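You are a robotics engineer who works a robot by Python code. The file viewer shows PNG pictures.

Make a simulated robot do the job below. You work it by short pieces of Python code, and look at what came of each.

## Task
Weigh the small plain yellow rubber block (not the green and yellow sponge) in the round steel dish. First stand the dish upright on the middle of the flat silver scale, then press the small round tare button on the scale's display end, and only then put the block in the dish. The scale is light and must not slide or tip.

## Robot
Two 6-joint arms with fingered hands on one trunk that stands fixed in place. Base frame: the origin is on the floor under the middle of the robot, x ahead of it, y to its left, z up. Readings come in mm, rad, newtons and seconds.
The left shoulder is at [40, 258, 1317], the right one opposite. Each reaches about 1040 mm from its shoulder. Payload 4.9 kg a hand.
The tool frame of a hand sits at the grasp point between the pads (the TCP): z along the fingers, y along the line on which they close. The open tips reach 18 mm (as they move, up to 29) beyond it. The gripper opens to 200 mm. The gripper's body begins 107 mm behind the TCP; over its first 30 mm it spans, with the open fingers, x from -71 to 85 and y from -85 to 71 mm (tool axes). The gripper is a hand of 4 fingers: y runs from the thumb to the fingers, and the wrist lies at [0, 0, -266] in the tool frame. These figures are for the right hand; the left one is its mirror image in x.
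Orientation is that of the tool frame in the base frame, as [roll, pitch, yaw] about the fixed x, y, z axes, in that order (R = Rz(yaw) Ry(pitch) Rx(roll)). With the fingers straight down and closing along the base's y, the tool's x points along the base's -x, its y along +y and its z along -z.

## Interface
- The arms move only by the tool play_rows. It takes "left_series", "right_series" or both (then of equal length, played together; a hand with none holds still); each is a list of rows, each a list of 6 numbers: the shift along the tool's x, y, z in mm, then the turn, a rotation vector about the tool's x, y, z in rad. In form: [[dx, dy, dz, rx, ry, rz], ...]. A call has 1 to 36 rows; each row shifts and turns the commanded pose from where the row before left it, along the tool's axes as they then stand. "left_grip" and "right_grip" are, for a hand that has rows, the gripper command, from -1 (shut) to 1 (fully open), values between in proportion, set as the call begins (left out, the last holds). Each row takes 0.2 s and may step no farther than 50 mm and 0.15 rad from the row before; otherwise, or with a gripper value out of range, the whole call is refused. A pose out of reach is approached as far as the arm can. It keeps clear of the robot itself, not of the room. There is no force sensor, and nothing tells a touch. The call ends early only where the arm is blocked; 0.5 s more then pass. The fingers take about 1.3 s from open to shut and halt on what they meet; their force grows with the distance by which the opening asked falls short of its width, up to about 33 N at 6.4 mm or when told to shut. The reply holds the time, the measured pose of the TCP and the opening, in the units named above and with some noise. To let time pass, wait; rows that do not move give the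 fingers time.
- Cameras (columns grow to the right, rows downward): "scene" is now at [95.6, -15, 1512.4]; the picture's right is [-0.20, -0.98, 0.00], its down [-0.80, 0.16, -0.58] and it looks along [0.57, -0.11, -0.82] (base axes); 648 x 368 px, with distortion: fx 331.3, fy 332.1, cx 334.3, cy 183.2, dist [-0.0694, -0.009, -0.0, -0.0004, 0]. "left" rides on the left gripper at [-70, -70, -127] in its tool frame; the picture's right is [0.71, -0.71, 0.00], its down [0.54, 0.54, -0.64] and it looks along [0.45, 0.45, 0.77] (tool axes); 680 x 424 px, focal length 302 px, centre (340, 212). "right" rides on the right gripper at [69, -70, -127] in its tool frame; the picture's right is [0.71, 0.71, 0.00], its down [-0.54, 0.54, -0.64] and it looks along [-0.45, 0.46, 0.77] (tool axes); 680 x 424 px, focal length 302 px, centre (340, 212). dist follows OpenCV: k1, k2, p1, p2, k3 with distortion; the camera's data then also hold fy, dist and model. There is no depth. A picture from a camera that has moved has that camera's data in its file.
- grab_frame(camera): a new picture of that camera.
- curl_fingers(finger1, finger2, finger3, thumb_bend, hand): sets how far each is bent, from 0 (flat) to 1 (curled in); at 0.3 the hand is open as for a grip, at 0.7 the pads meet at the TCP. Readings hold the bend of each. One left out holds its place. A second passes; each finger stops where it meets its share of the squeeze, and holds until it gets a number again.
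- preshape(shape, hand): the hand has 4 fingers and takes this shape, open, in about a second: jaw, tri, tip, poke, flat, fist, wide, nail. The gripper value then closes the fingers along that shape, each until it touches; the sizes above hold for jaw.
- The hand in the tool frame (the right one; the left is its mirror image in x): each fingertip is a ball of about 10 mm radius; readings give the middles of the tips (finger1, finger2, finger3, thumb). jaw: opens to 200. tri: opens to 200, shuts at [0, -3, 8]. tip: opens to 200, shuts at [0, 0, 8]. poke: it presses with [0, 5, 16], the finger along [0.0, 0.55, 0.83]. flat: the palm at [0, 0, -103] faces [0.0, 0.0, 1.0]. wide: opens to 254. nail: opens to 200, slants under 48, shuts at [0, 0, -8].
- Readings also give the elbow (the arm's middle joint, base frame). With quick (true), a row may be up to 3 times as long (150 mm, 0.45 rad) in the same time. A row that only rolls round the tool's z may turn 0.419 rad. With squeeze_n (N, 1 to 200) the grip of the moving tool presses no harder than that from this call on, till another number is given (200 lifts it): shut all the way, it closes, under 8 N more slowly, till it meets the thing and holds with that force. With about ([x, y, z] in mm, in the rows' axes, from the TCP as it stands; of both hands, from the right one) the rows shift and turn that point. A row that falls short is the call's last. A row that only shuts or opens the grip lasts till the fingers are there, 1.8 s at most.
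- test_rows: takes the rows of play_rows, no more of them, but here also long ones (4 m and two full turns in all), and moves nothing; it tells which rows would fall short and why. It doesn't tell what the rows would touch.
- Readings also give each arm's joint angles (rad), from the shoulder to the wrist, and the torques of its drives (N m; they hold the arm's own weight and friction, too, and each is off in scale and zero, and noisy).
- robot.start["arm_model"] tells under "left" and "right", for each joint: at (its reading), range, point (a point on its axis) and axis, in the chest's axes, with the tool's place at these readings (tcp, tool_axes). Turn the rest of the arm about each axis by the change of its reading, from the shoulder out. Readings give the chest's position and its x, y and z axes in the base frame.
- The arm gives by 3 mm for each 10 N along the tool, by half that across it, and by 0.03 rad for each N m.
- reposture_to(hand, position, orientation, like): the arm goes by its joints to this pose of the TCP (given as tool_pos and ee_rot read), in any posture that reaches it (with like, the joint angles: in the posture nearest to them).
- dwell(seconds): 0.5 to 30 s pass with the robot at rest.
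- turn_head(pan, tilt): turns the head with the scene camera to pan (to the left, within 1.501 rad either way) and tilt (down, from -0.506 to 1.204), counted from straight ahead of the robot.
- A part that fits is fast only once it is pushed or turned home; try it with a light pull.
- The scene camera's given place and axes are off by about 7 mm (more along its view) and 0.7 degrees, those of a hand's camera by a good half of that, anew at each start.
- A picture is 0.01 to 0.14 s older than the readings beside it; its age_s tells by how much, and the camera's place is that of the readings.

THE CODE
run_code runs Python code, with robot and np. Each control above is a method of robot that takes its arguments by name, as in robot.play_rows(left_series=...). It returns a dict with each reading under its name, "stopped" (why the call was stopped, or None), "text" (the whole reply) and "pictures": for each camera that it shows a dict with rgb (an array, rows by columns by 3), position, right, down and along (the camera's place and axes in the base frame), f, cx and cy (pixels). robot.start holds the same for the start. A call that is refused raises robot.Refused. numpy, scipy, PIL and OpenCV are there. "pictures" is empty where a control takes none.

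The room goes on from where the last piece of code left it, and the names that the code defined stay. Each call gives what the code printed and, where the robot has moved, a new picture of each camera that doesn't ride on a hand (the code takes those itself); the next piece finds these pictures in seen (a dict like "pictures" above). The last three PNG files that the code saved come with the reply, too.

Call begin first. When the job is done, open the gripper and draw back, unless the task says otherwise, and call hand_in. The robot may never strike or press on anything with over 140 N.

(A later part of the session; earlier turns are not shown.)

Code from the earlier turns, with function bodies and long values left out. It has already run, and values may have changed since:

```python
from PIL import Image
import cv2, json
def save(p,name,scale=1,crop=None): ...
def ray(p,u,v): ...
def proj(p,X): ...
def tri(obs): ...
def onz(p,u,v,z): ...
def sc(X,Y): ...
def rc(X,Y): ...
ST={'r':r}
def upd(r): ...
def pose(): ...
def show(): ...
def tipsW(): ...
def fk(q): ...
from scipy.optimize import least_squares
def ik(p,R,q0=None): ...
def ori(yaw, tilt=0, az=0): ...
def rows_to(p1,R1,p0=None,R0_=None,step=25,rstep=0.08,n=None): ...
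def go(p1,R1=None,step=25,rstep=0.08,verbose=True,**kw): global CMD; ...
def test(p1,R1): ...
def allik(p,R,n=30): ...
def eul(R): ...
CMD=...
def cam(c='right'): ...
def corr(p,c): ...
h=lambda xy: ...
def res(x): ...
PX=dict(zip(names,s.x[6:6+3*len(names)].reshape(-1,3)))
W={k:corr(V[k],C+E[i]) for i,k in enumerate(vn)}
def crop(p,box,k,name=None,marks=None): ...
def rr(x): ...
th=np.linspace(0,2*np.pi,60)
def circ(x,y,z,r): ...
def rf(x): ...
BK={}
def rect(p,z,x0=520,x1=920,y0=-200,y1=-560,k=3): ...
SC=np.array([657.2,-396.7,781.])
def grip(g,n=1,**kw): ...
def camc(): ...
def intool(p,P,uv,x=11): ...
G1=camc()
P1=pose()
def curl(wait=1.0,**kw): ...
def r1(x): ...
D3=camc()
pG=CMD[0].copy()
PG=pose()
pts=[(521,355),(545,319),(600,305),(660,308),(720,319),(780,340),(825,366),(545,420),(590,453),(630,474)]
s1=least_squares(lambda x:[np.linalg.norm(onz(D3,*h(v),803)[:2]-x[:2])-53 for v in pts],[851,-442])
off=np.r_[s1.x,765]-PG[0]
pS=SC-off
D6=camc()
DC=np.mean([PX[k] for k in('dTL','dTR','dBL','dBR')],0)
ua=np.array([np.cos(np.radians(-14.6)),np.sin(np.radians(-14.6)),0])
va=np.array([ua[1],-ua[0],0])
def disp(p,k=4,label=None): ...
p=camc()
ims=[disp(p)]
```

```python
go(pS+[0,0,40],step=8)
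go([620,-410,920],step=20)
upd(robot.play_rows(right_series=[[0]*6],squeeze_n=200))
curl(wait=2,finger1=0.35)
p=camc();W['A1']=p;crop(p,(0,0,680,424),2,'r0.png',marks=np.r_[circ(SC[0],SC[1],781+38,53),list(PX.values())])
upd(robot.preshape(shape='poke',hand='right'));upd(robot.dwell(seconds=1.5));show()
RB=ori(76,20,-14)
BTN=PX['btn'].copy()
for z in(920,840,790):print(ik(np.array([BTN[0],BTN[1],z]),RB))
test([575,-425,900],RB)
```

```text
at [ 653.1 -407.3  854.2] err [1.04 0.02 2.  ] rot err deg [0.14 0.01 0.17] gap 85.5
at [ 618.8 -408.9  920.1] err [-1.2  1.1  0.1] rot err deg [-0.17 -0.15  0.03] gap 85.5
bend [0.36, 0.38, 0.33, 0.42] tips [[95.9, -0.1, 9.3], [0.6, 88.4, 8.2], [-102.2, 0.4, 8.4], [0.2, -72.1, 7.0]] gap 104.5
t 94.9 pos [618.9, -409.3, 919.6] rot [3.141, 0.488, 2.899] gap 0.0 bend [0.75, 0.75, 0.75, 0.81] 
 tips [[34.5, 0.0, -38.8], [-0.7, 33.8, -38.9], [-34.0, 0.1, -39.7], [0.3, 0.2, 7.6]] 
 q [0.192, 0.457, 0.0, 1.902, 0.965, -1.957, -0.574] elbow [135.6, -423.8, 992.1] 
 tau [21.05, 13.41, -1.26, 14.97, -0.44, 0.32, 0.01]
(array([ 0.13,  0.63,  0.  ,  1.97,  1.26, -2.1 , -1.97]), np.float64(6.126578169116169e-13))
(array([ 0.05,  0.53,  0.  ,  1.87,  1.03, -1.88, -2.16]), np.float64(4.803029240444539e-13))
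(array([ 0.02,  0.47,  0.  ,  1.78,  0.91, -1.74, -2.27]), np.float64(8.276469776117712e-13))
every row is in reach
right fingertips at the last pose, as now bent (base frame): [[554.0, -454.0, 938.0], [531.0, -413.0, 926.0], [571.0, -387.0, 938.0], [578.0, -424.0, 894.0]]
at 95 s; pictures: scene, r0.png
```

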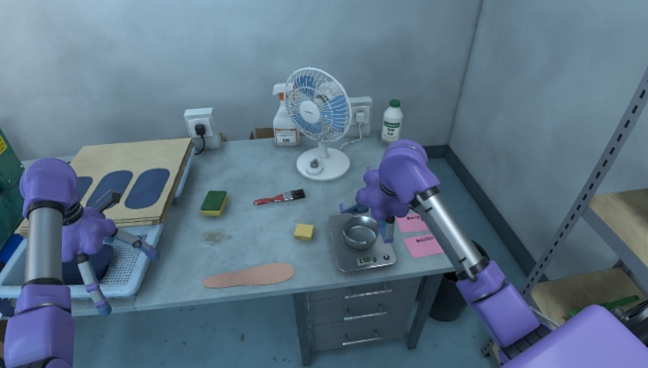

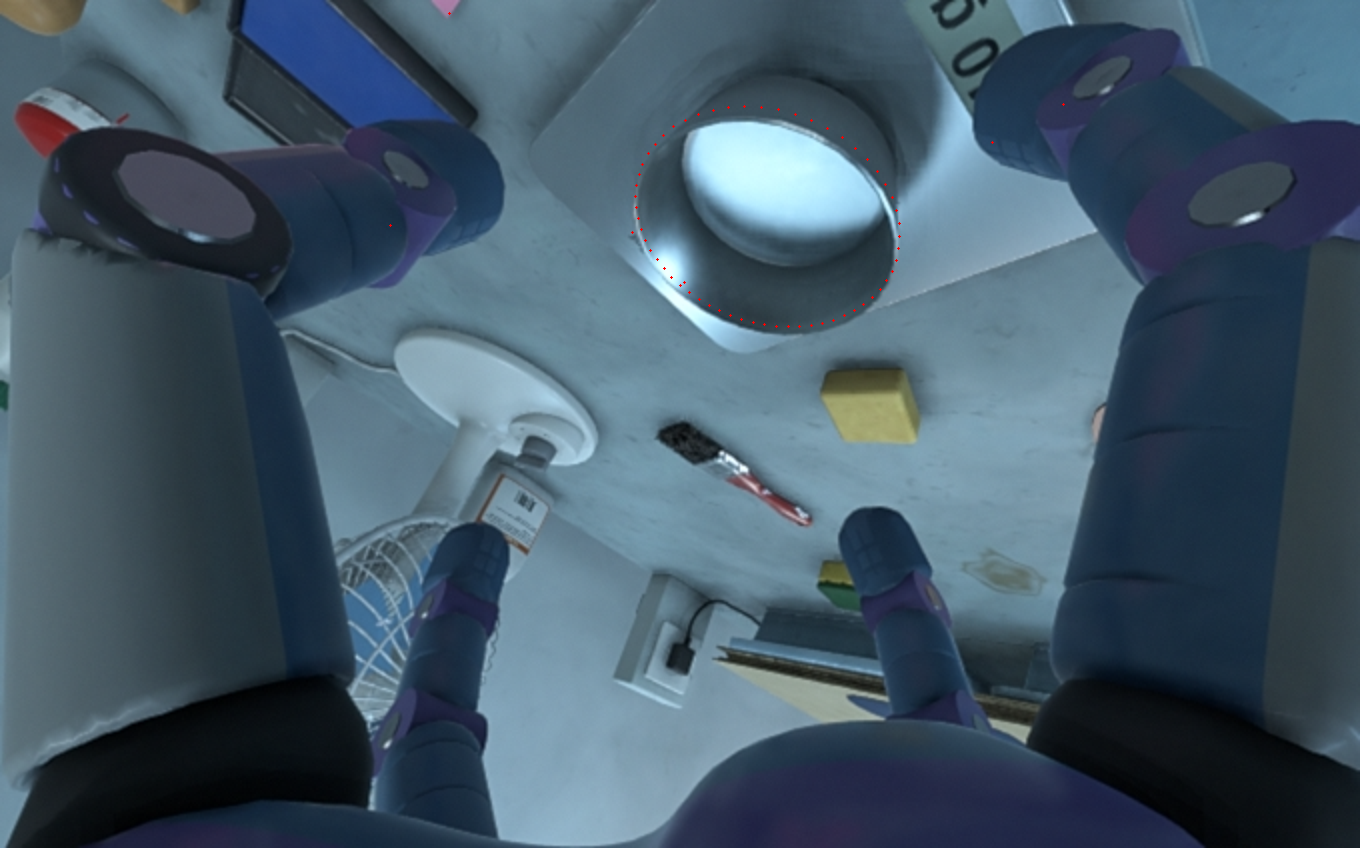

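```python
go([575,-425,900],RB,rstep=0.12)
def thumb_at(P):
    t=np.array([0.2,0.2,7.8]);return np.array(P)+[0,0,10]-RB@t
go(thumb_at(BTN+[0,0,25]),step=12);upd(robot.dwell(seconds=0.7));show();print(tipsW())
B1=camc();crop(B1,(0,0,680,424),2,'r.png',marks=np.r_[circ(*BTN,9),list(PX.values()),tipsW()])
save(cam('scene'),'s.png',6,(290,130,450,290))
```

```text
at [ 575.1 -425.2  901.6] err [ 0.1 -0.2  1.6] rot err deg [-0.19 -0.04  0.18] gap 0.0
at [ 559.3 -423.4  825.6] err [-0.4   1.93  1.86] rot err deg [-0.12 -0.    0.01] gap 0.0
t 100.5 pos [559.3, -423.4, 825.9] rot [-2.792, -0.002, -1.815] gap 0.0 bend [0.75, 0.75, 0.75, 0.81] 
 tips [[34.5, 0.0, -38.8], [-0.7, 33.8, -38.9], [-34.0, 0.1, -39.7], [0.3, 0.2, 7.6]] 
 q [0.03, 0.515, 0.0, 1.857, 0.986, -1.843, -2.187] elbow [82.0, -443.9, 994.5] 
 tau [18.88, 16.23, -1.01, 15.64, -0.5, 0.28, 0.05]
[[ 538.08 -453.59  862.42]
 [ 515.74 -411.77  850.87]
 [ 554.25 -387.03  863.1 ]
 [ 561.57 -424.29  818.69]]
at 101 s; pictures: scene, r.png, s.png
```

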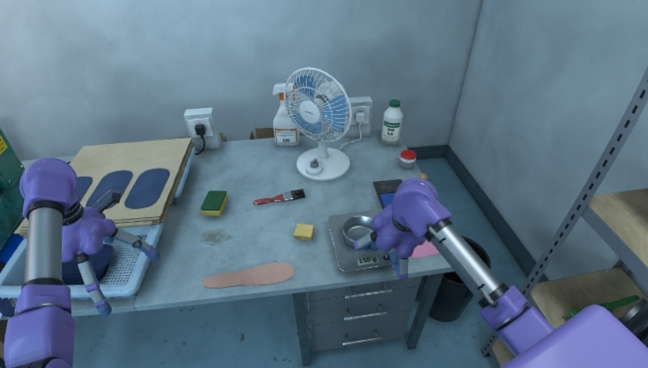

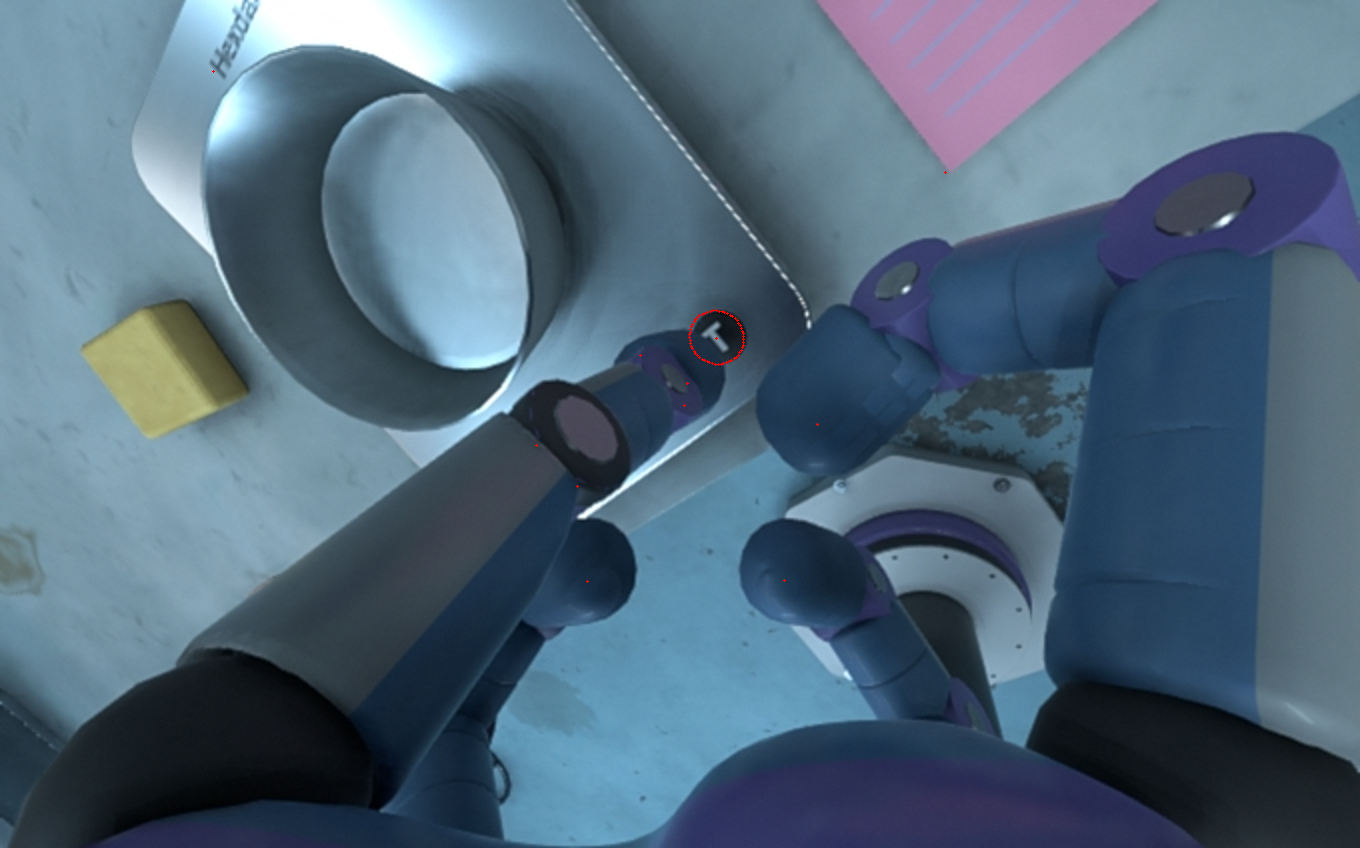

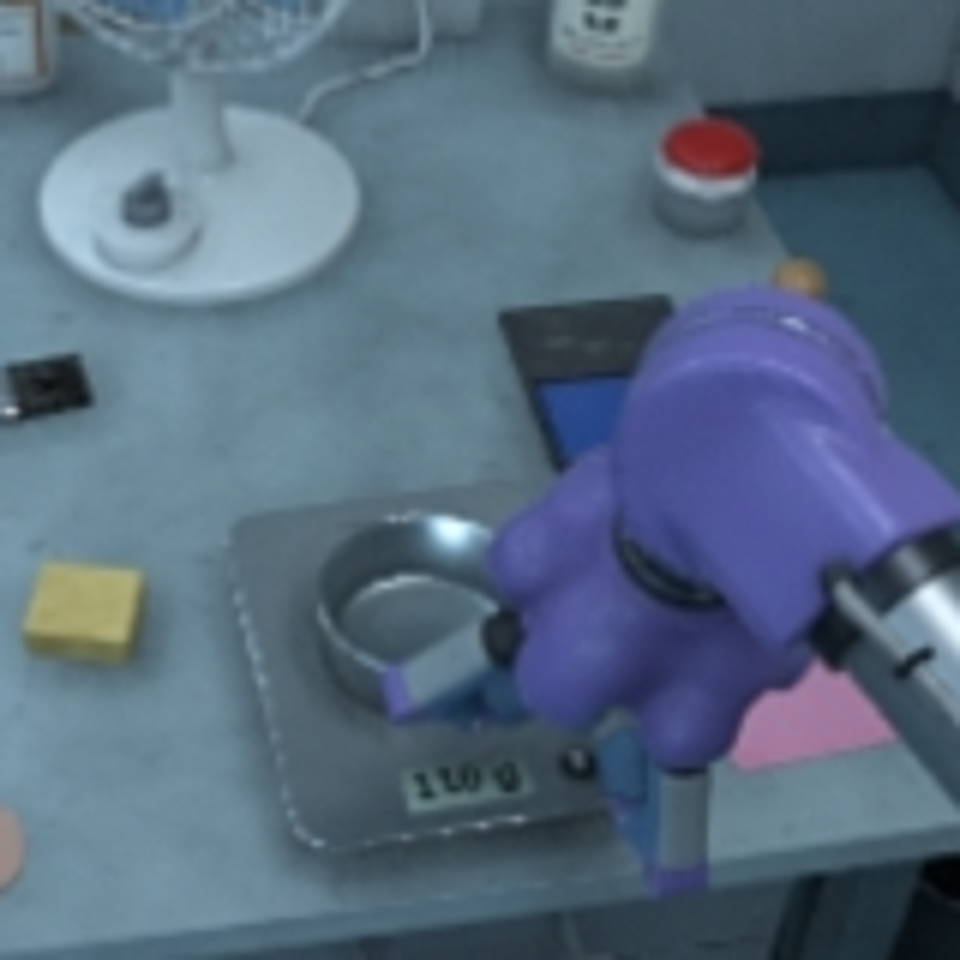

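```python
BT=BTN+[0.3,-1.2,0]
def sdisp(label=''):
    p=cam('scene');a=crop(p,(350,248,400,272),9)
    cv2.putText(a,label,(2,14),cv2.FONT_HERSHEY_SIMPLEX,.5,(255,0,0),1);return a
def press_step(dz,wait=0.6):
    go(thumb_at(BT+[0,0,dz]),step=3,verbose=False);upd(robot.dwell(seconds=wait))
    r=ST['r'];print(dz,'tip',tipsW()[3],'tool',r['right_fingertips'][3],'tau',r['right_joint torques'])
    return np.hstack([sdisp('%.1f'%dz),crop(cam(),(290,130,420,202),3)])
ims=[press_step(dz) for dz in(8,4,2.5,1.5)]
Image.fromarray(np.vstack(ims)).save('d.png')
```

```text
8 tip [ 563.07 -427.29  800.89] tool [0.3, 0.2, 7.6] tau [17.92, 15.65, -1.54, 16.02, -0.5, 0.37, 0.02]
4 tip [ 563.07 -426.69  797.99] tool [0.3, 0.2, 7.6] tau [18.87, 15.13, -1.65, 15.7, -0.4, 0.37, 0.18]
2.5 tip [ 563.07 -426.89  794.99] tool [0.3, 0.2, 7.6] tau [17.96, 15.16, -0.67, 15.94, -0.5, 0.51, 0.03]
1.5 tip [ 563.27 -424.99  795.49] tool [0.3, 0.2, 7.6] tau [18.21, 14.31, -0.96, 15.99, -0.41, 0.41, -0.05]
at 106 s; pictures: scene, d.png
```

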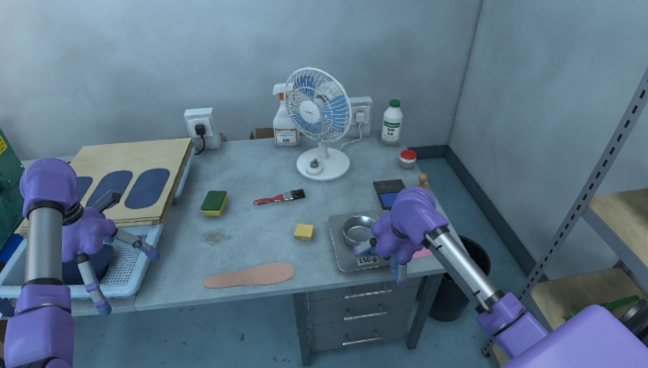

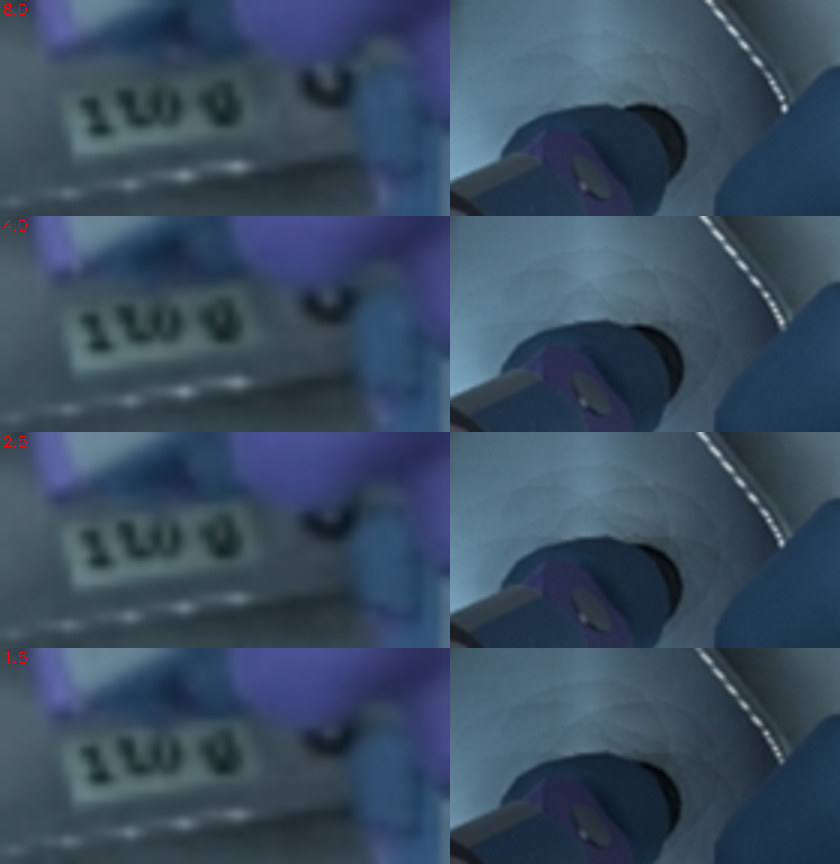

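```python
ims=[press_step(dz) for dz in(0.5,-0.5,-1.5)]
Image.fromarray(np.vstack(ims)).save('d.png')
```

```text
0.5 tip [ 563.87 -427.09  793.59] tool [0.3, 0.2, 7.6] tau [18.28, 15.15, -2.21, 16.24, -0.51, 0.42, 0.07]
-0.5 tip [ 562.77 -426.59  791.09] tool [0.3, 0.2, 7.6] tau [18.36, 14.94, -2.32, 15.96, -0.49, 0.45, 0.02]
-1.5 tip [ 562.77 -426.59  791.09] tool [0.3, 0.2, 7.6] tau [18.11, 14.57, -1.81, 16.89, -0.48, 0.43, 0.0]
at 109 s; pictures: scene, d.png
```

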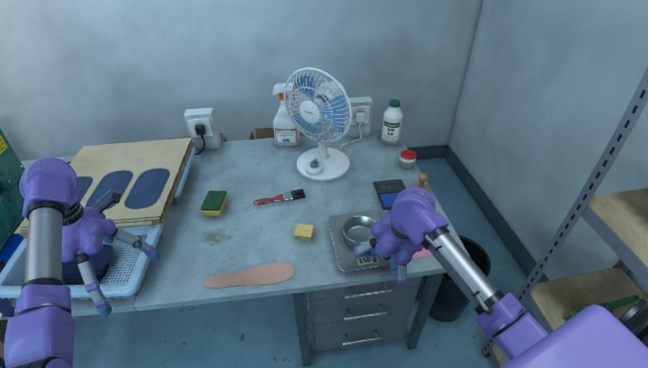

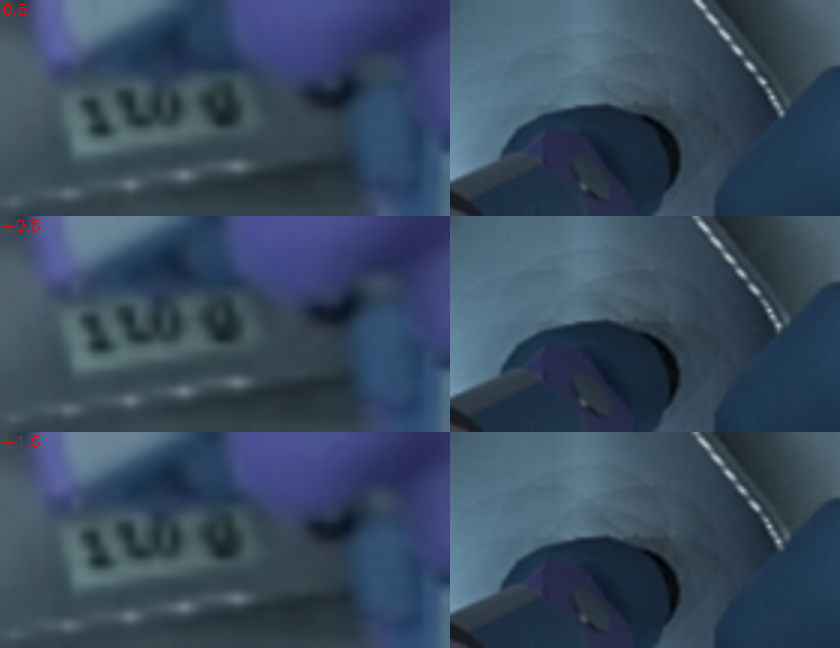

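```python
ims=[press_step(dz) for dz in(-2.5,-3.5)]
Image.fromarray(np.vstack(ims)).save('d.png')
```

```text
-2.5 tip [ 562.57 -426.69  791.89] tool [0.3, 0.2, 7.6] tau [18.03, 14.41, -1.8, 15.44, -0.57, 0.43, 0.07]
-3.5 tip [ 562.58 -426.59  791.1 ] tool [0.3, 0.2, 7.6] tau [16.89, 14.96, -1.05, 15.16, -0.26, 0.37, 0.0]
at 112 s; pictures: scene, d.png
```

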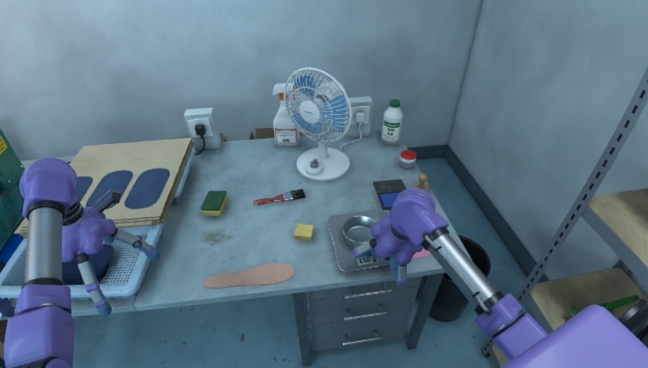

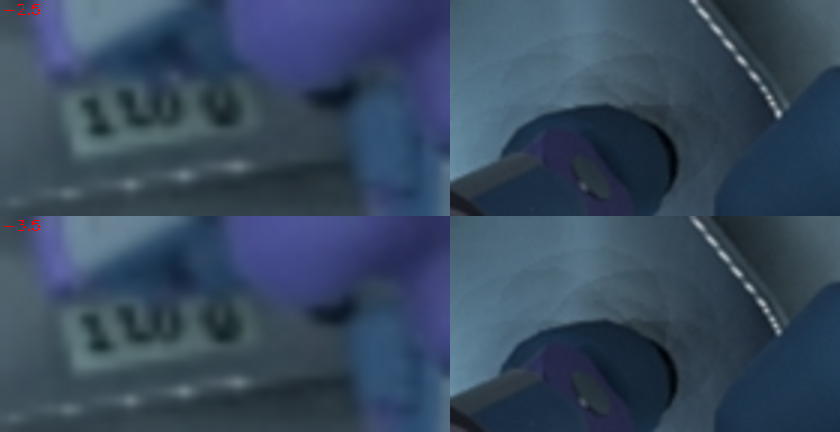

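```python
def avg(n=6):
    T=[];Z=[]
    for i in range(n):
        r=upd(robot.dwell(seconds=0.5));T.append(r['right_joint torques']);Z.append(tipsW()[3])
    print('avg tau',np.mean(T,0),'tip',np.mean(Z,0))
avg(4)
ims=[press_step(-4.5)];avg(4)
Image.fromarray(np.vstack(ims)).save('d.png')
```

```text
avg tau [17.38 14.71 -1.64 15.55 -0.42  0.39  0.02] tip [ 562.58 -426.59  791.1 ]
-4.5 tip [ 562.38 -426.99  789.8 ] tool [0.3, 0.2, 7.6] tau [16.2, 15.01, -1.71, 14.56, -0.24, 0.36, 0.0]
avg tau [16.53 14.02 -1.73 14.91 -0.38  0.31 -0.03] tip [ 562.28 -426.99  789.8 ]
at 117 s; pictures: scene, d.png
```

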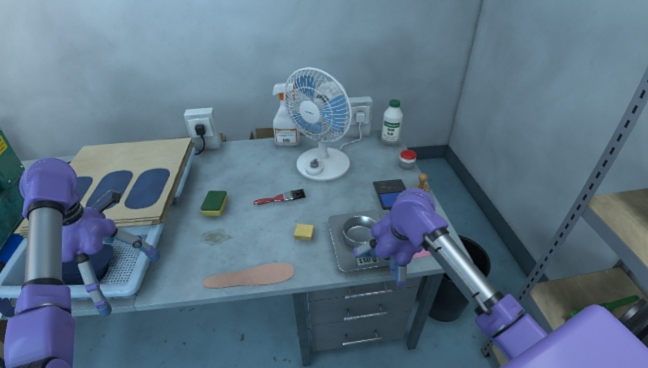

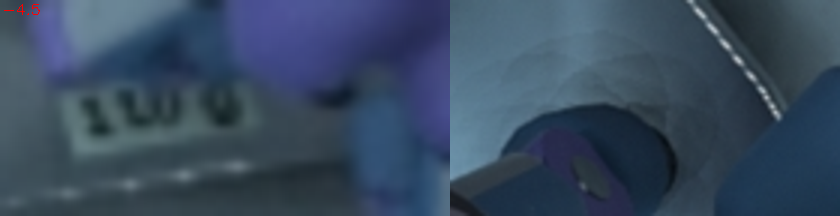

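```python
ims=[sdisp('held'),]
a=press_step(10,wait=2.0);avg(3)
Image.fromarray(np.vstack([np.hstack([ims[0],np.zeros((216,390,3),np.uint8)]),a])).save('d.png')
```

```text
10 tip [ 562.37 -425.69  802.99] tool [0.3, 0.2, 7.6] tau [18.28, 15.09, -1.5, 15.45, -0.55, 0.41, 0.03]
avg tau [18.36 15.11 -1.5  15.47 -0.52  0.37 -0.02] tip [ 562.37 -425.69  802.99]
at 122 s; pictures: scene, d.png
```

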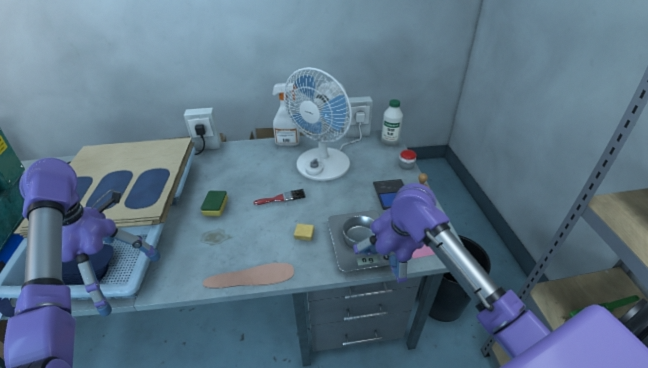

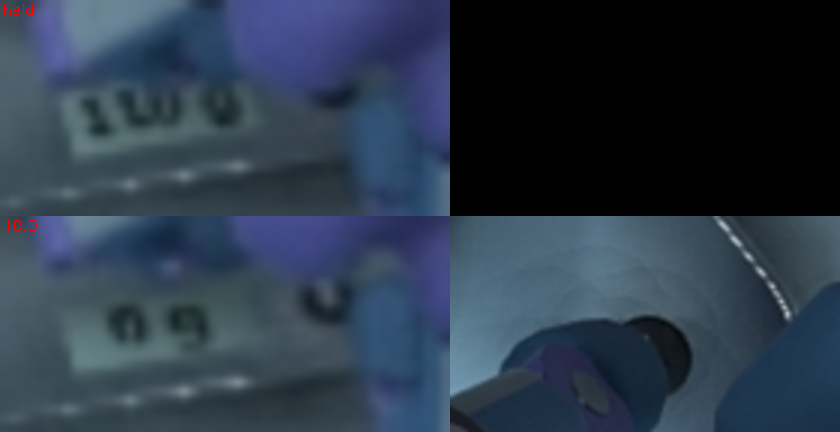

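```python
go(thumb_at(BT+[0,0,50]),step=10)
go([590,-400,920],step=20)
upd(robot.preshape(shape='jaw',hand='right'))
go([680,-310,920],ori(-15,8,0),rstep=0.12)
grip(0.3);upd(robot.dwell(seconds=1))
go([745,-265,880],ori(-34,5,0),step=15);upd(robot.dwell(seconds=0.7));show()
K1=camc()
go([745,-265,880],ori(56,5,0),rstep=0.12);upd(robot.dwell(seconds=0.7));show()
K2=camc()
BC=np.mean(list(BK.values()),0)
def around(p,P,r=45):
    u,v=proj(p,P)[0];return (int(u-r),int(v-r),int(u+r),int(v+r))
boxes={}
ims=[]
W['K1']=K1;W['K2']=K2;W['B1']=B1
for k in('K1','K2'):
    boxes[k]=around(W[k],BC,60);ims.append(crop(W[k],boxes[k],6,marks=list(BK.values())))
Image.fromarray(np.hstack(ims)).save('k.png');print(boxes)
save(K1,'k1.png',2);save(K2,'k2.png',2)
```

```text
at [ 560.2 -425.7  849.8] err [0.2  0.83 1.06] rot err deg [-0.15 -0.11  0.01] gap 0.0
at [ 590.8 -399.5  922.5] err [0.8 0.5 2.5] rot err deg [-0.12 -0.    0.01] gap 0.0
at [ 681.1 -308.3  920.2] err [1.1 1.7 0.2] rot err deg [ 0.1   0.08 -0.3 ] gap 199.9
gap 128.5 [0.44, 0.44, 0.44, 0.44] [[74.9, 0.1, 8.1], [0.3, 73.6, 8.7], [-74.5, 0.2, 8.1], [0.2, -74.7, 8.4]]
at [ 744.6 -264.8  882.3] err [-0.4  0.2  2.3] rot err deg [-0.03  0.18  0.08] gap 128.6
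t 134.0 pos [744.4, -264.7, 882.2] rot [3.093, 0.072, 2.548] gap 128.6 bend [0.44, 0.44, 0.44, 0.44] 
 tips [[74.9, 0.1, 8.1], [0.7, 74.7, 7.7], [-74.5, 0.2, 8.1], [0.2, -74.7, 8.4]] 
 q [0.792, 0.01, 0.0, 1.033, 0.761, -2.161, -0.232] elbow [329.5, -264.4, 1077.3] 
 tau [36.88, 0.34, -1.94, 17.57, -0.25, 0.2, -0.01]
at [ 744.4 -264.6  881.8] err [-0.6  0.4  1.8] rot err deg [0.04 0.24 0.32] gap 128.6
t 137.9 pos [744.3, -264.5, 881.8] rot [-3.073, 0.049, -2.158] gap 128.6 bend [0.44, 0.44, 0.44, 0.44] 
 tips [[74.9, 0.1, 8.1], [0.7, 74.7, 7.7], [-74.5, 0.2, 8.1], [0.2, -74.7, 8.4]] 
 q [0.794, 0.01, 0.0, 1.028, 0.764, -2.162, -1.805] elbow [328.2, -262.3, 1079.2] 
 tau [36.99, -1.88, -1.64, 17.13, -0.39, 0.27, 0.13]
{'K1': (293, 70, 413, 190), 'K2': (274, 71, 394, 191)}
at 138 s; pictures: scene, k.png, k1.png, k2.png
```

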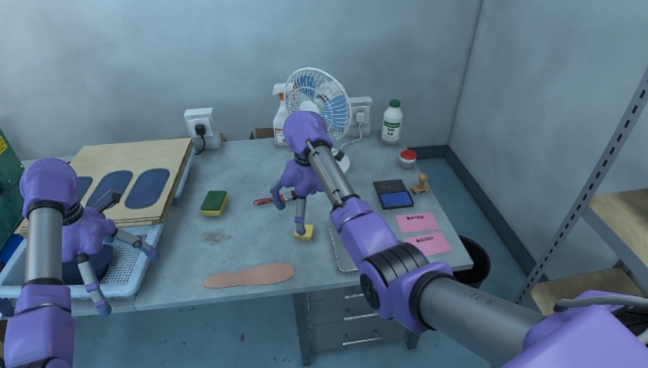

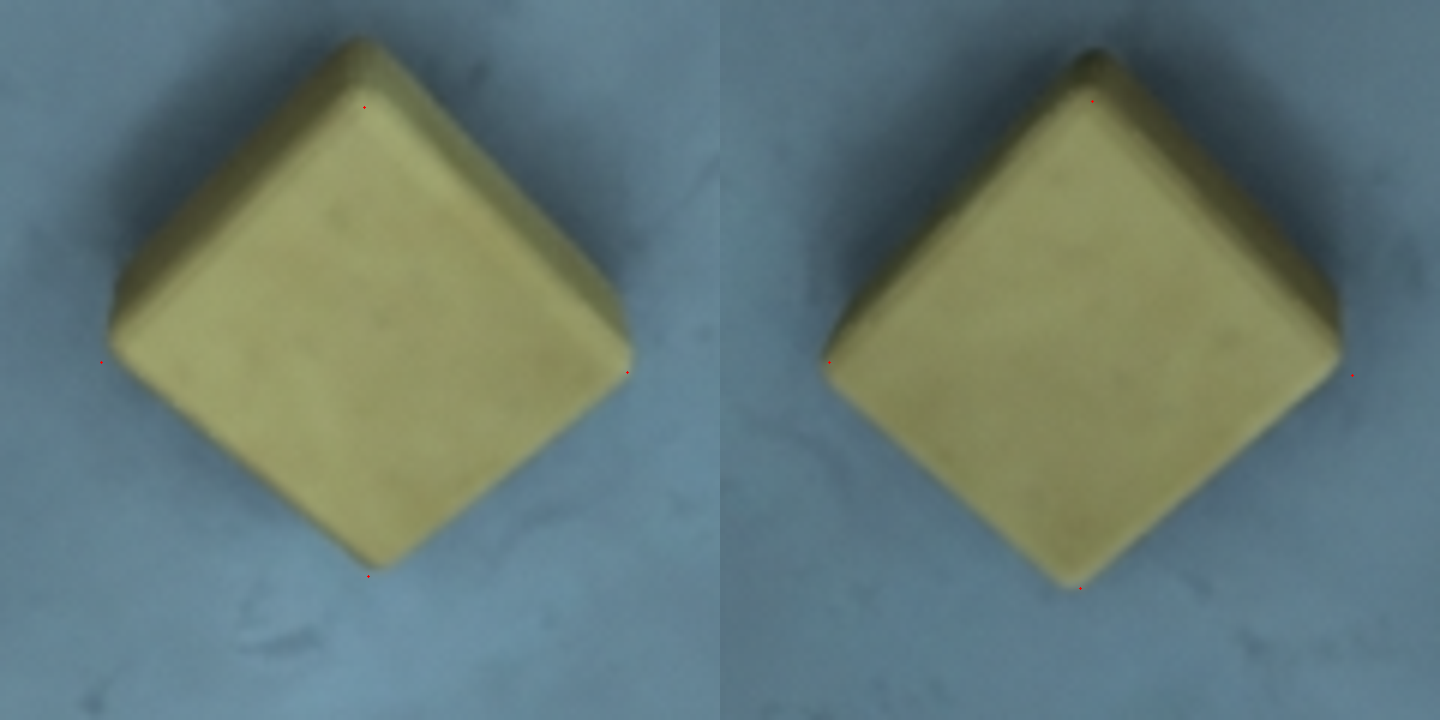

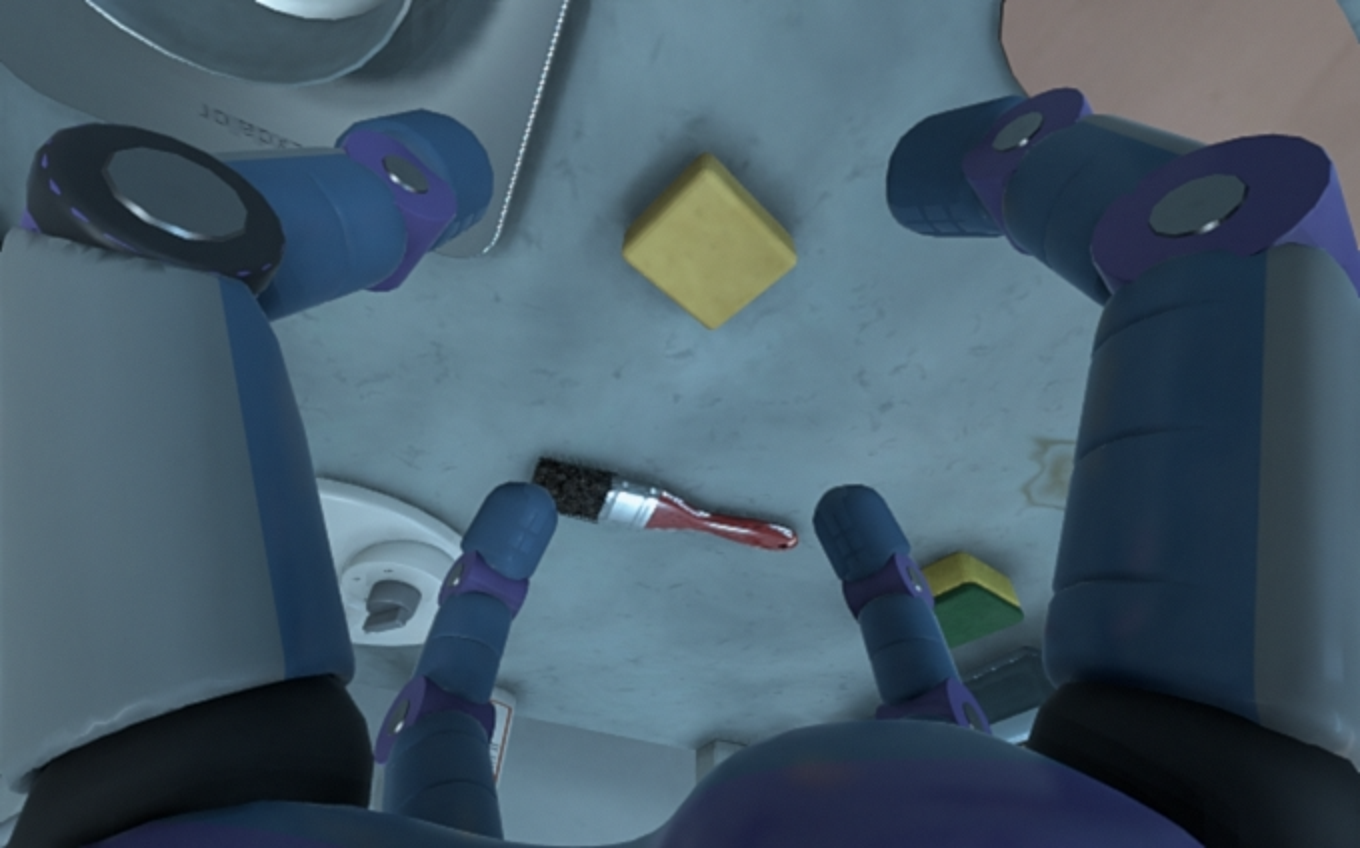

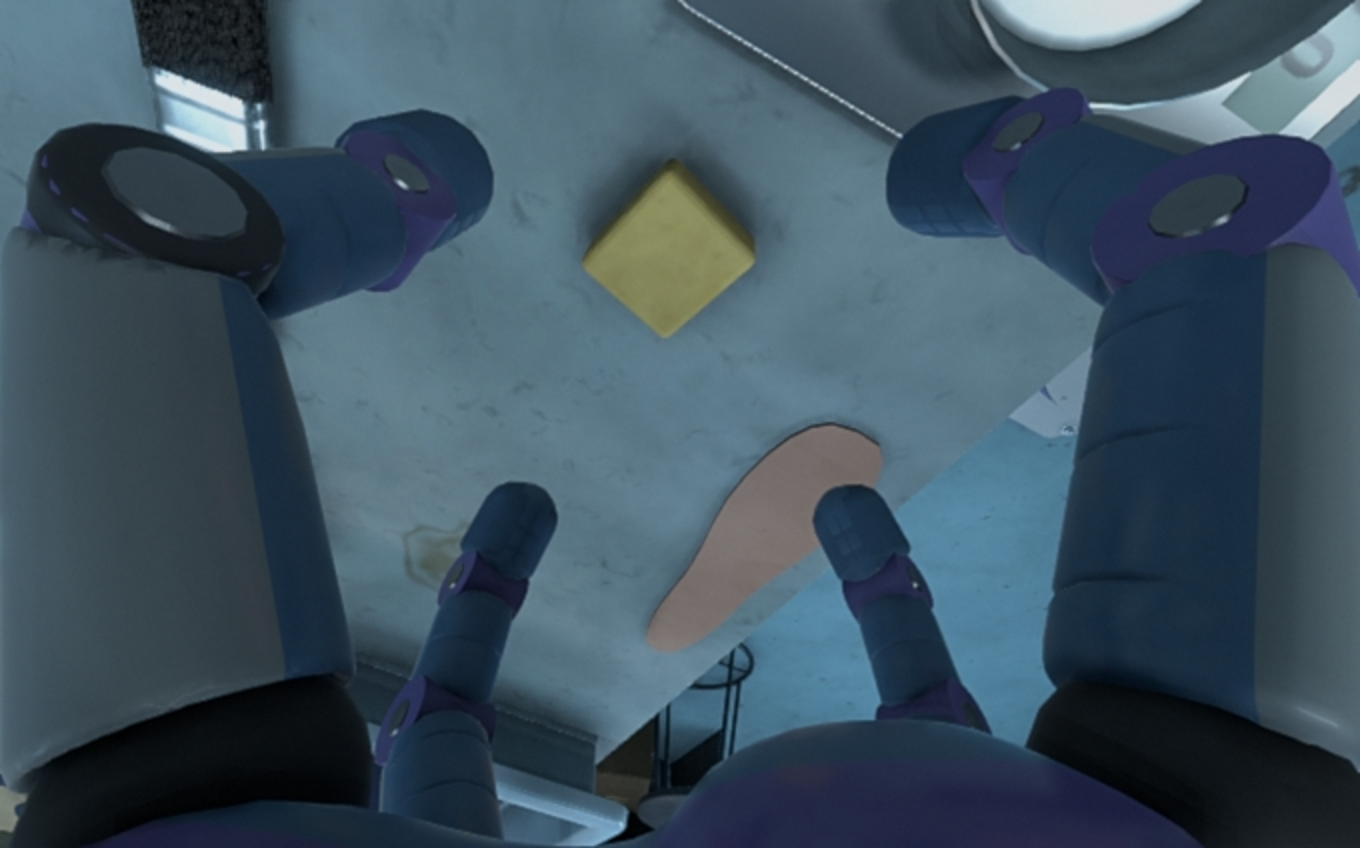

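```python
from scipy import ndimage as ndi
def sil(p,P):
    box=around(p,P,62);k=4
    a=crop(p,box,k).astype(float)
    m=((a[...,0]+a[...,1])/2-a[...,2])/(a.sum(2)/3+10)
    lab,n=ndi.label(m>0.08);l=lab[lab.shape[0]//2,lab.shape[1]//2]
    ys,xs=np.nonzero(lab==l);return np.stack([(xs+.5)/k-.5+box[0],(ys+.5)/k-.5+box[1]],1)
dirs=np.stack([np.cos(th[:-1]),np.sin(th[:-1])],1)
vs=['K1','K2','B1','A1','R3','R4','R5','R2']
SUP={k:(sil(W[k],BC-[0,0,8])@dirs.T).max(0) for k in vs}
def corners(x,r=0):
    cx,cy,ang,L,Wd,z0,z1=x[:7];u=np.array([np.cos(ang),np.sin(ang),0]);v=np.array([-u[1],u[0],0])
    return np.array([np.array([cx,cy,0])+a*(L/2-r)*u+b*(Wd/2-r)*v+[0,0,z] for a in(-1,1) for b in(-1,1) for z in(z0+r,z1-r)])
def rb(x):
    o=[];r=x[7]
    for i,k in enumerate(vs):
        Cn=corners(x,r);uv=proj(W[k],Cn);dep=(Cn-W[k]['position'])@W[k]['along']
        o.append(((uv+x[8+2*i:10+2*i])@dirs.T+(r*302/dep)[:,None]).max(0)-SUP[k])
    return np.r_[np.concatenate(o),x[8:]*2]
s=least_squares(rb,np.r_[758,-254,np.radians(56),50,47,763,785,2,np.zeros(2*len(vs))],loss='soft_l1')
BX=s.x;print(BX,np.degrees(BX[2]),np.std(s.fun))
```

```text
[ 758.8  -254.28    0.99   52.75   48.41  763.84  784.56    3.      1.13   -1.56   -0.68    0.32    1.     -0.53   -0.51    1.27    0.32    0.18
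   -0.08   -0.62    0.51   -0.08   -0.12    0.1 ] 56.62203220084577 0.4523456525742651
at 138 s; pictures: none, as the robot has not moved
```

```python
for uv in[(200+1288/2,160+692/2),(200+1437/2,160+987/2),(200+727/2,160+260/2),(200+378/2,160+238/2)]:print(intool(G1,P1,uv))
# dish on the scale
rim2={'B1':[(204,190),(222,100),(270,57),(320,45),(400,65),(470,130),(515,220),(528,290),(510,380),(470,418),(420,430),(350,412),(280,360),(225,280)],
'A1':[(636,215),(660,150),(700,124),(750,117),(820,133),(875,180),(897,240),(880,297),(830,328),(780,333),(720,318),(665,275)]}
def rr2(x): return [np.linalg.norm(onz(W[k],*h(v),x[2])[:2]-x[:2])-x[3] for k,ps in rim2.items() for v in ps]
s=least_squares(rr2,[659,-395,819,53]);print(s.x,np.std(s.fun));DS=s.x
curl(wait=3,finger1=1.0,finger3=0.1,finger2=0.53,thumb_bend=0.53)
upd(robot.play_rows(right_series=[[0]*6],squeeze_n=16))
RK=ori(56.6)
pK=np.array([758.8,-254.3,784.3-4+8])
print(ik(pK,RK))
go(pK+[0,0,30],RK,step=10);upd(robot.dwell(seconds=0.7));show();print(tipsW())
K3=camc();crop(K3,(0,0,680,424),2,'r.png',marks=np.r_[corners(BX),tipsW()])
save(cam('scene'),'s.png',6,(250,130,410,290))
```

```text
[ 11.    46.75 -17.49]
[ 11.    64.09 -52.53]
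[ 11.   -45.78 -21.89]
[ 11.   -69.77 -51.34]
[ 659.19 -395.2   819.37   53.17] 1.2396729711514207
bend [1.0, 0.53, 0.11, 0.53] tips [[-26.0, -0.1, -56.1], [0.2, 51.7, 7.3], [-137.9, 0.4, -9.2], [1.0, -53.0, 8.3]] gap 72.7
(array([ 0.98, -0.  ,  0.  ,  0.47,  0.53, -1.74, -2.02]), np.float64(9.5588220117615e-13))
at [ 757.9 -253.8  821. ] err [-0.9  0.5  2.7] rot err deg [0.15 0.01 0.04] gap 72.7
t 144.9 pos [758.0, -253.9, 820.8] rot [-3.142, 0.002, -2.153] gap 72.7 bend [1.0, 0.53, 0.11, 0.53] 
 tips [[-26.0, -0.1, -56.1], [0.2, 51.7, 7.3], [-137.9, 0.4, -9.2], [1.0, -53.0, 8.3]] 
 q [0.941, -0.007, 0.0, 0.62, 0.606, -1.897, -1.946] elbow [360.1, -253.6, 1122.0] 
 tau [38.98, -1.18, -1.55, 18.32, -0.24, 0.16, -0.02]
[[ 772.34 -232.34  876.95]
 [ 714.71 -225.63  813.52]
 [ 833.49 -138.52  830.28]
 [ 801.72 -283.86  812.48]]
at 145 s; pictures: scene, r.png, s.png
```

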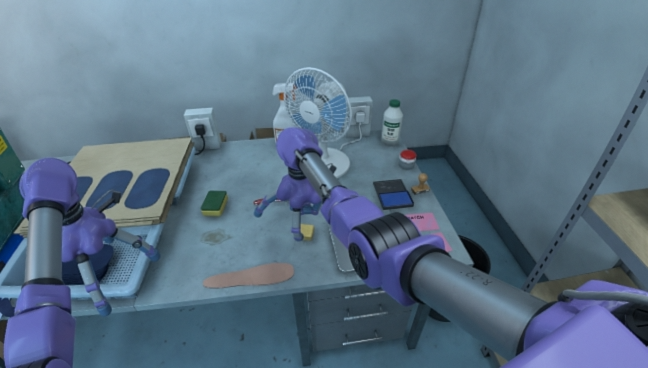

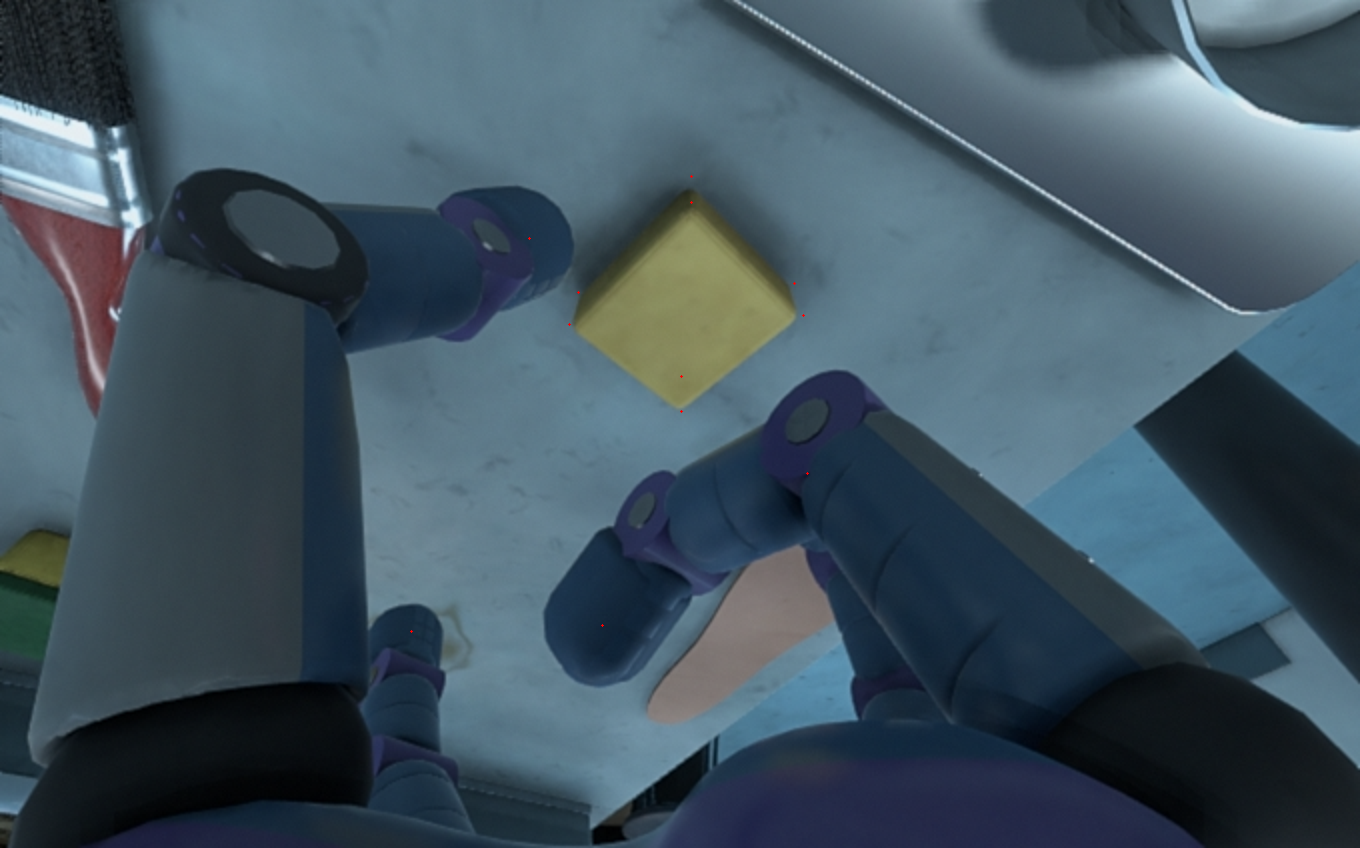

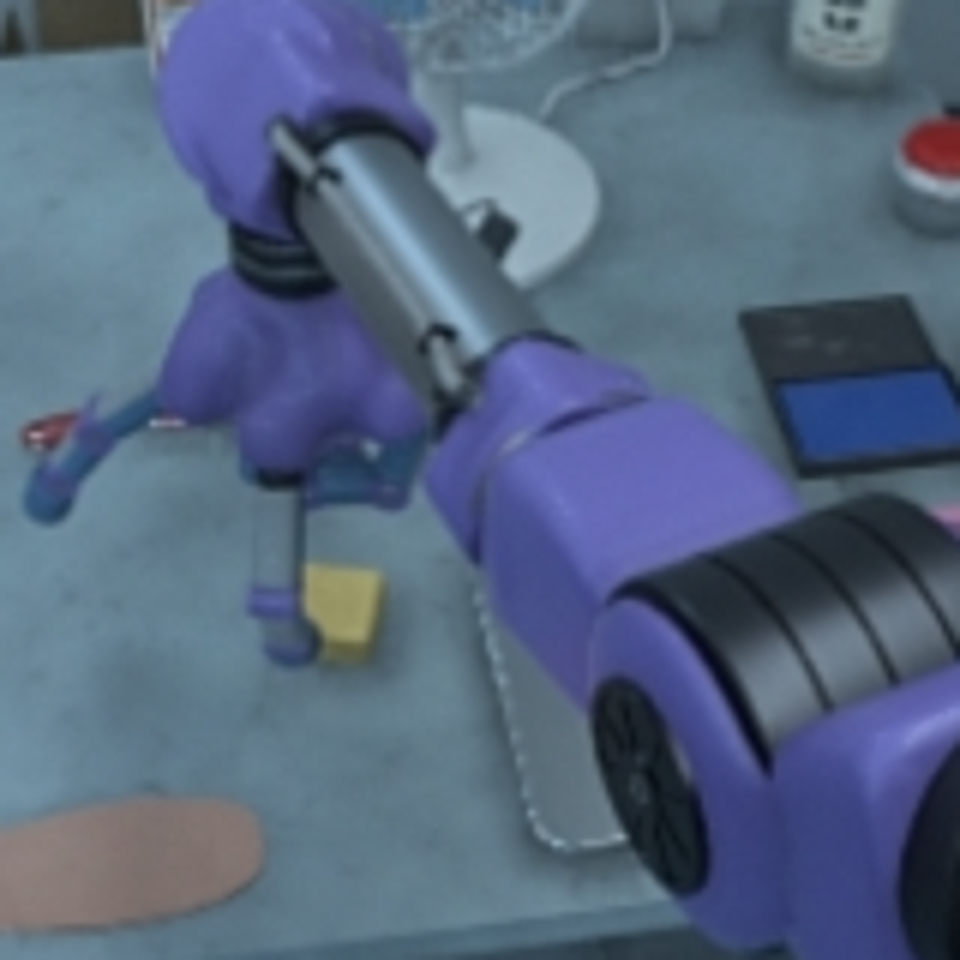

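```python
go(pK+[0.3,-0.3,-1.8],step=6);upd(robot.dwell(seconds=0.7));print(tipsW())
curl(wait=1,finger2=0.59,thumb_bend=0.59)
a=crop(camc(),(200,90,480,300),3)
curl(wait=2,finger2=0.66,thumb_bend=0.617)
show();print(tipsW());PK=pose()
K4=camc();b=crop(K4,(200,90,480,300),3,marks=np.r_[corners(BX),tipsW()])
Image.fromarray(np.hstack([a,b])).save('r.png')
```

```text
at [ 759.1 -255.5  787.6] err [ 0.  -0.9  1.1] rot err deg [0.   0.11 0.04] gap 72.7
[[ 773.63 -233.87  843.8 ]
 [ 715.93 -227.19  780.43]
 [ 834.81 -140.18  796.9 ]
 [ 802.88 -285.52  779.37]]
bend [1.0, 0.59, 0.11, 0.59] tips [[-26.0, -0.1, -56.1], [-0.2, 37.0, 8.3], [-137.9, 0.4, -9.2], [-0.5, -36.8, 7.3]] gap 64.5
bend [1.0, 0.59, 0.11, 0.61] tips [[-26.0, -0.1, -56.1], [0.1, 33.8, 12.1], [-137.9, 0.4, -9.2], [-0.1, -31.6, 9.2]] gap 62.5
t 152.4 pos [757.8, -255.0, 788.4] rot [3.139, 0.0, -2.154] gap 62.5 bend [1.0, 0.59, 0.11, 0.61] 
 tips [[-26.0, -0.1, -56.1], [0.1, 33.8, 12.1], [-137.9, 0.4, -9.2], [-0.1, -31.6, 9.2]] 
 q [0.984, -0.003, 0.0, 0.457, 0.531, -1.735, -2.023] elbow [369.6, -260.2, 1141.9] 
 tau [38.15, -1.45, -0.59, 16.08, -0.33, 0.16, 0.08]
[[ 772.32 -233.43  844.5 ]
 [ 729.51 -236.45  776.39]
 [ 833.43 -139.69  797.6 ]
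 [ 784.21 -272.31  779.12]]
at 152 s; pictures: scene, r.png
```

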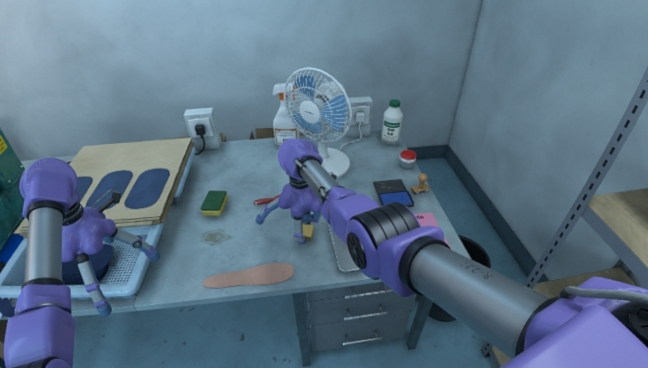

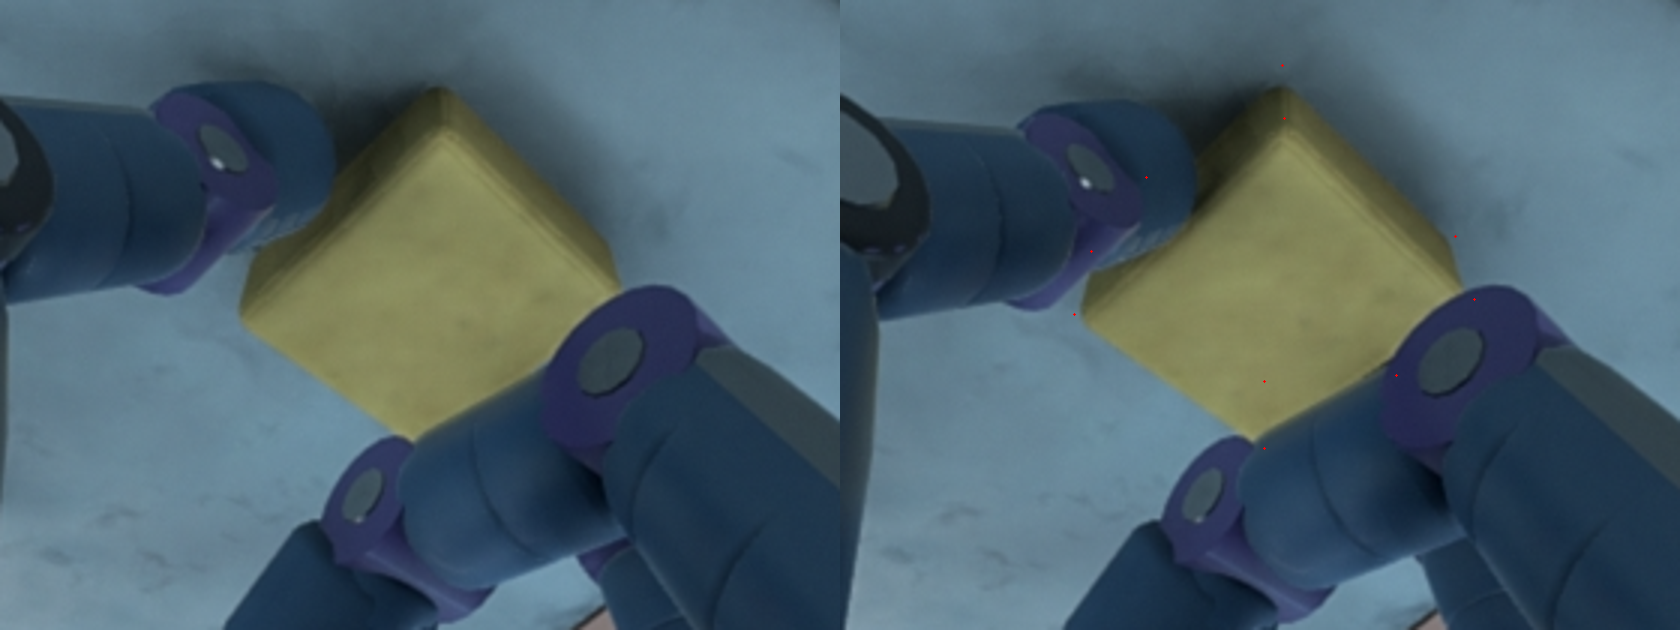

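```python
pK2=CMD[0].copy()
go(pK2+[0,0,14],step=3);upd(robot.dwell(seconds=1));show()
a=crop(camc(),(200,90,480,300),3)
go(pK2+[-10,0,75],step=10);upd(robot.dwell(seconds=1));show()
K5=camc();PK5=pose();b=crop(K5,(200,90,480,300),3)
Image.fromarray(np.hstack([a,b])).save('r.png')
save(cam('scene'),'s.png',6,(250,130,410,290))
```

```text
at [ 757.8 -254.4  802.3] err [-1.3  0.2  1.8] rot err deg [ 0.02  0.03 -0.02] gap 62.4
t 154.9 pos [757.8, -254.2, 802.4] rot [3.141, 0.0, -2.154] gap 62.4 bend [1.0, 0.59, 0.11, 0.61] 
 tips [[-26.0, -0.1, -56.1], [1.1, 33.8, 11.9], [-137.9, 0.4, -9.2], [0.5, -32.3, 8.0]] 
 q [0.96, -0.005, 0.0, 0.536, 0.564, -1.808, -1.988] elbow [363.1, -259.8, 1129.4] 
 tau [40.41, -0.93, -1.33, 17.22, -0.3, 0.15, -0.01]
at [ 748.5 -253.7  861.1] err [-0.6  0.9 -0.4] rot err deg [ 0.02  0.03 -0.02] gap 62.6
t 157.7 pos [748.7, -253.5, 861.6] rot [3.141, 0.0, -2.154] gap 62.6 bend [1.0, 0.59, 0.11, 0.61] 
 tips [[-26.0, -0.1, -56.1], [1.1, 33.8, 11.9], [-137.9, 0.4, -9.2], [0.5, -32.3, 8.0]] 
 q [0.892, -0.007, 0.0, 0.812, 0.716, -2.107, -1.834] elbow [349.2, -254.4, 1109.1] 
 tau [38.66, -0.44, -1.15, 17.74, -0.38, 0.16, 0.09]
at 158 s; pictures: scene, r.png, s.png
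```

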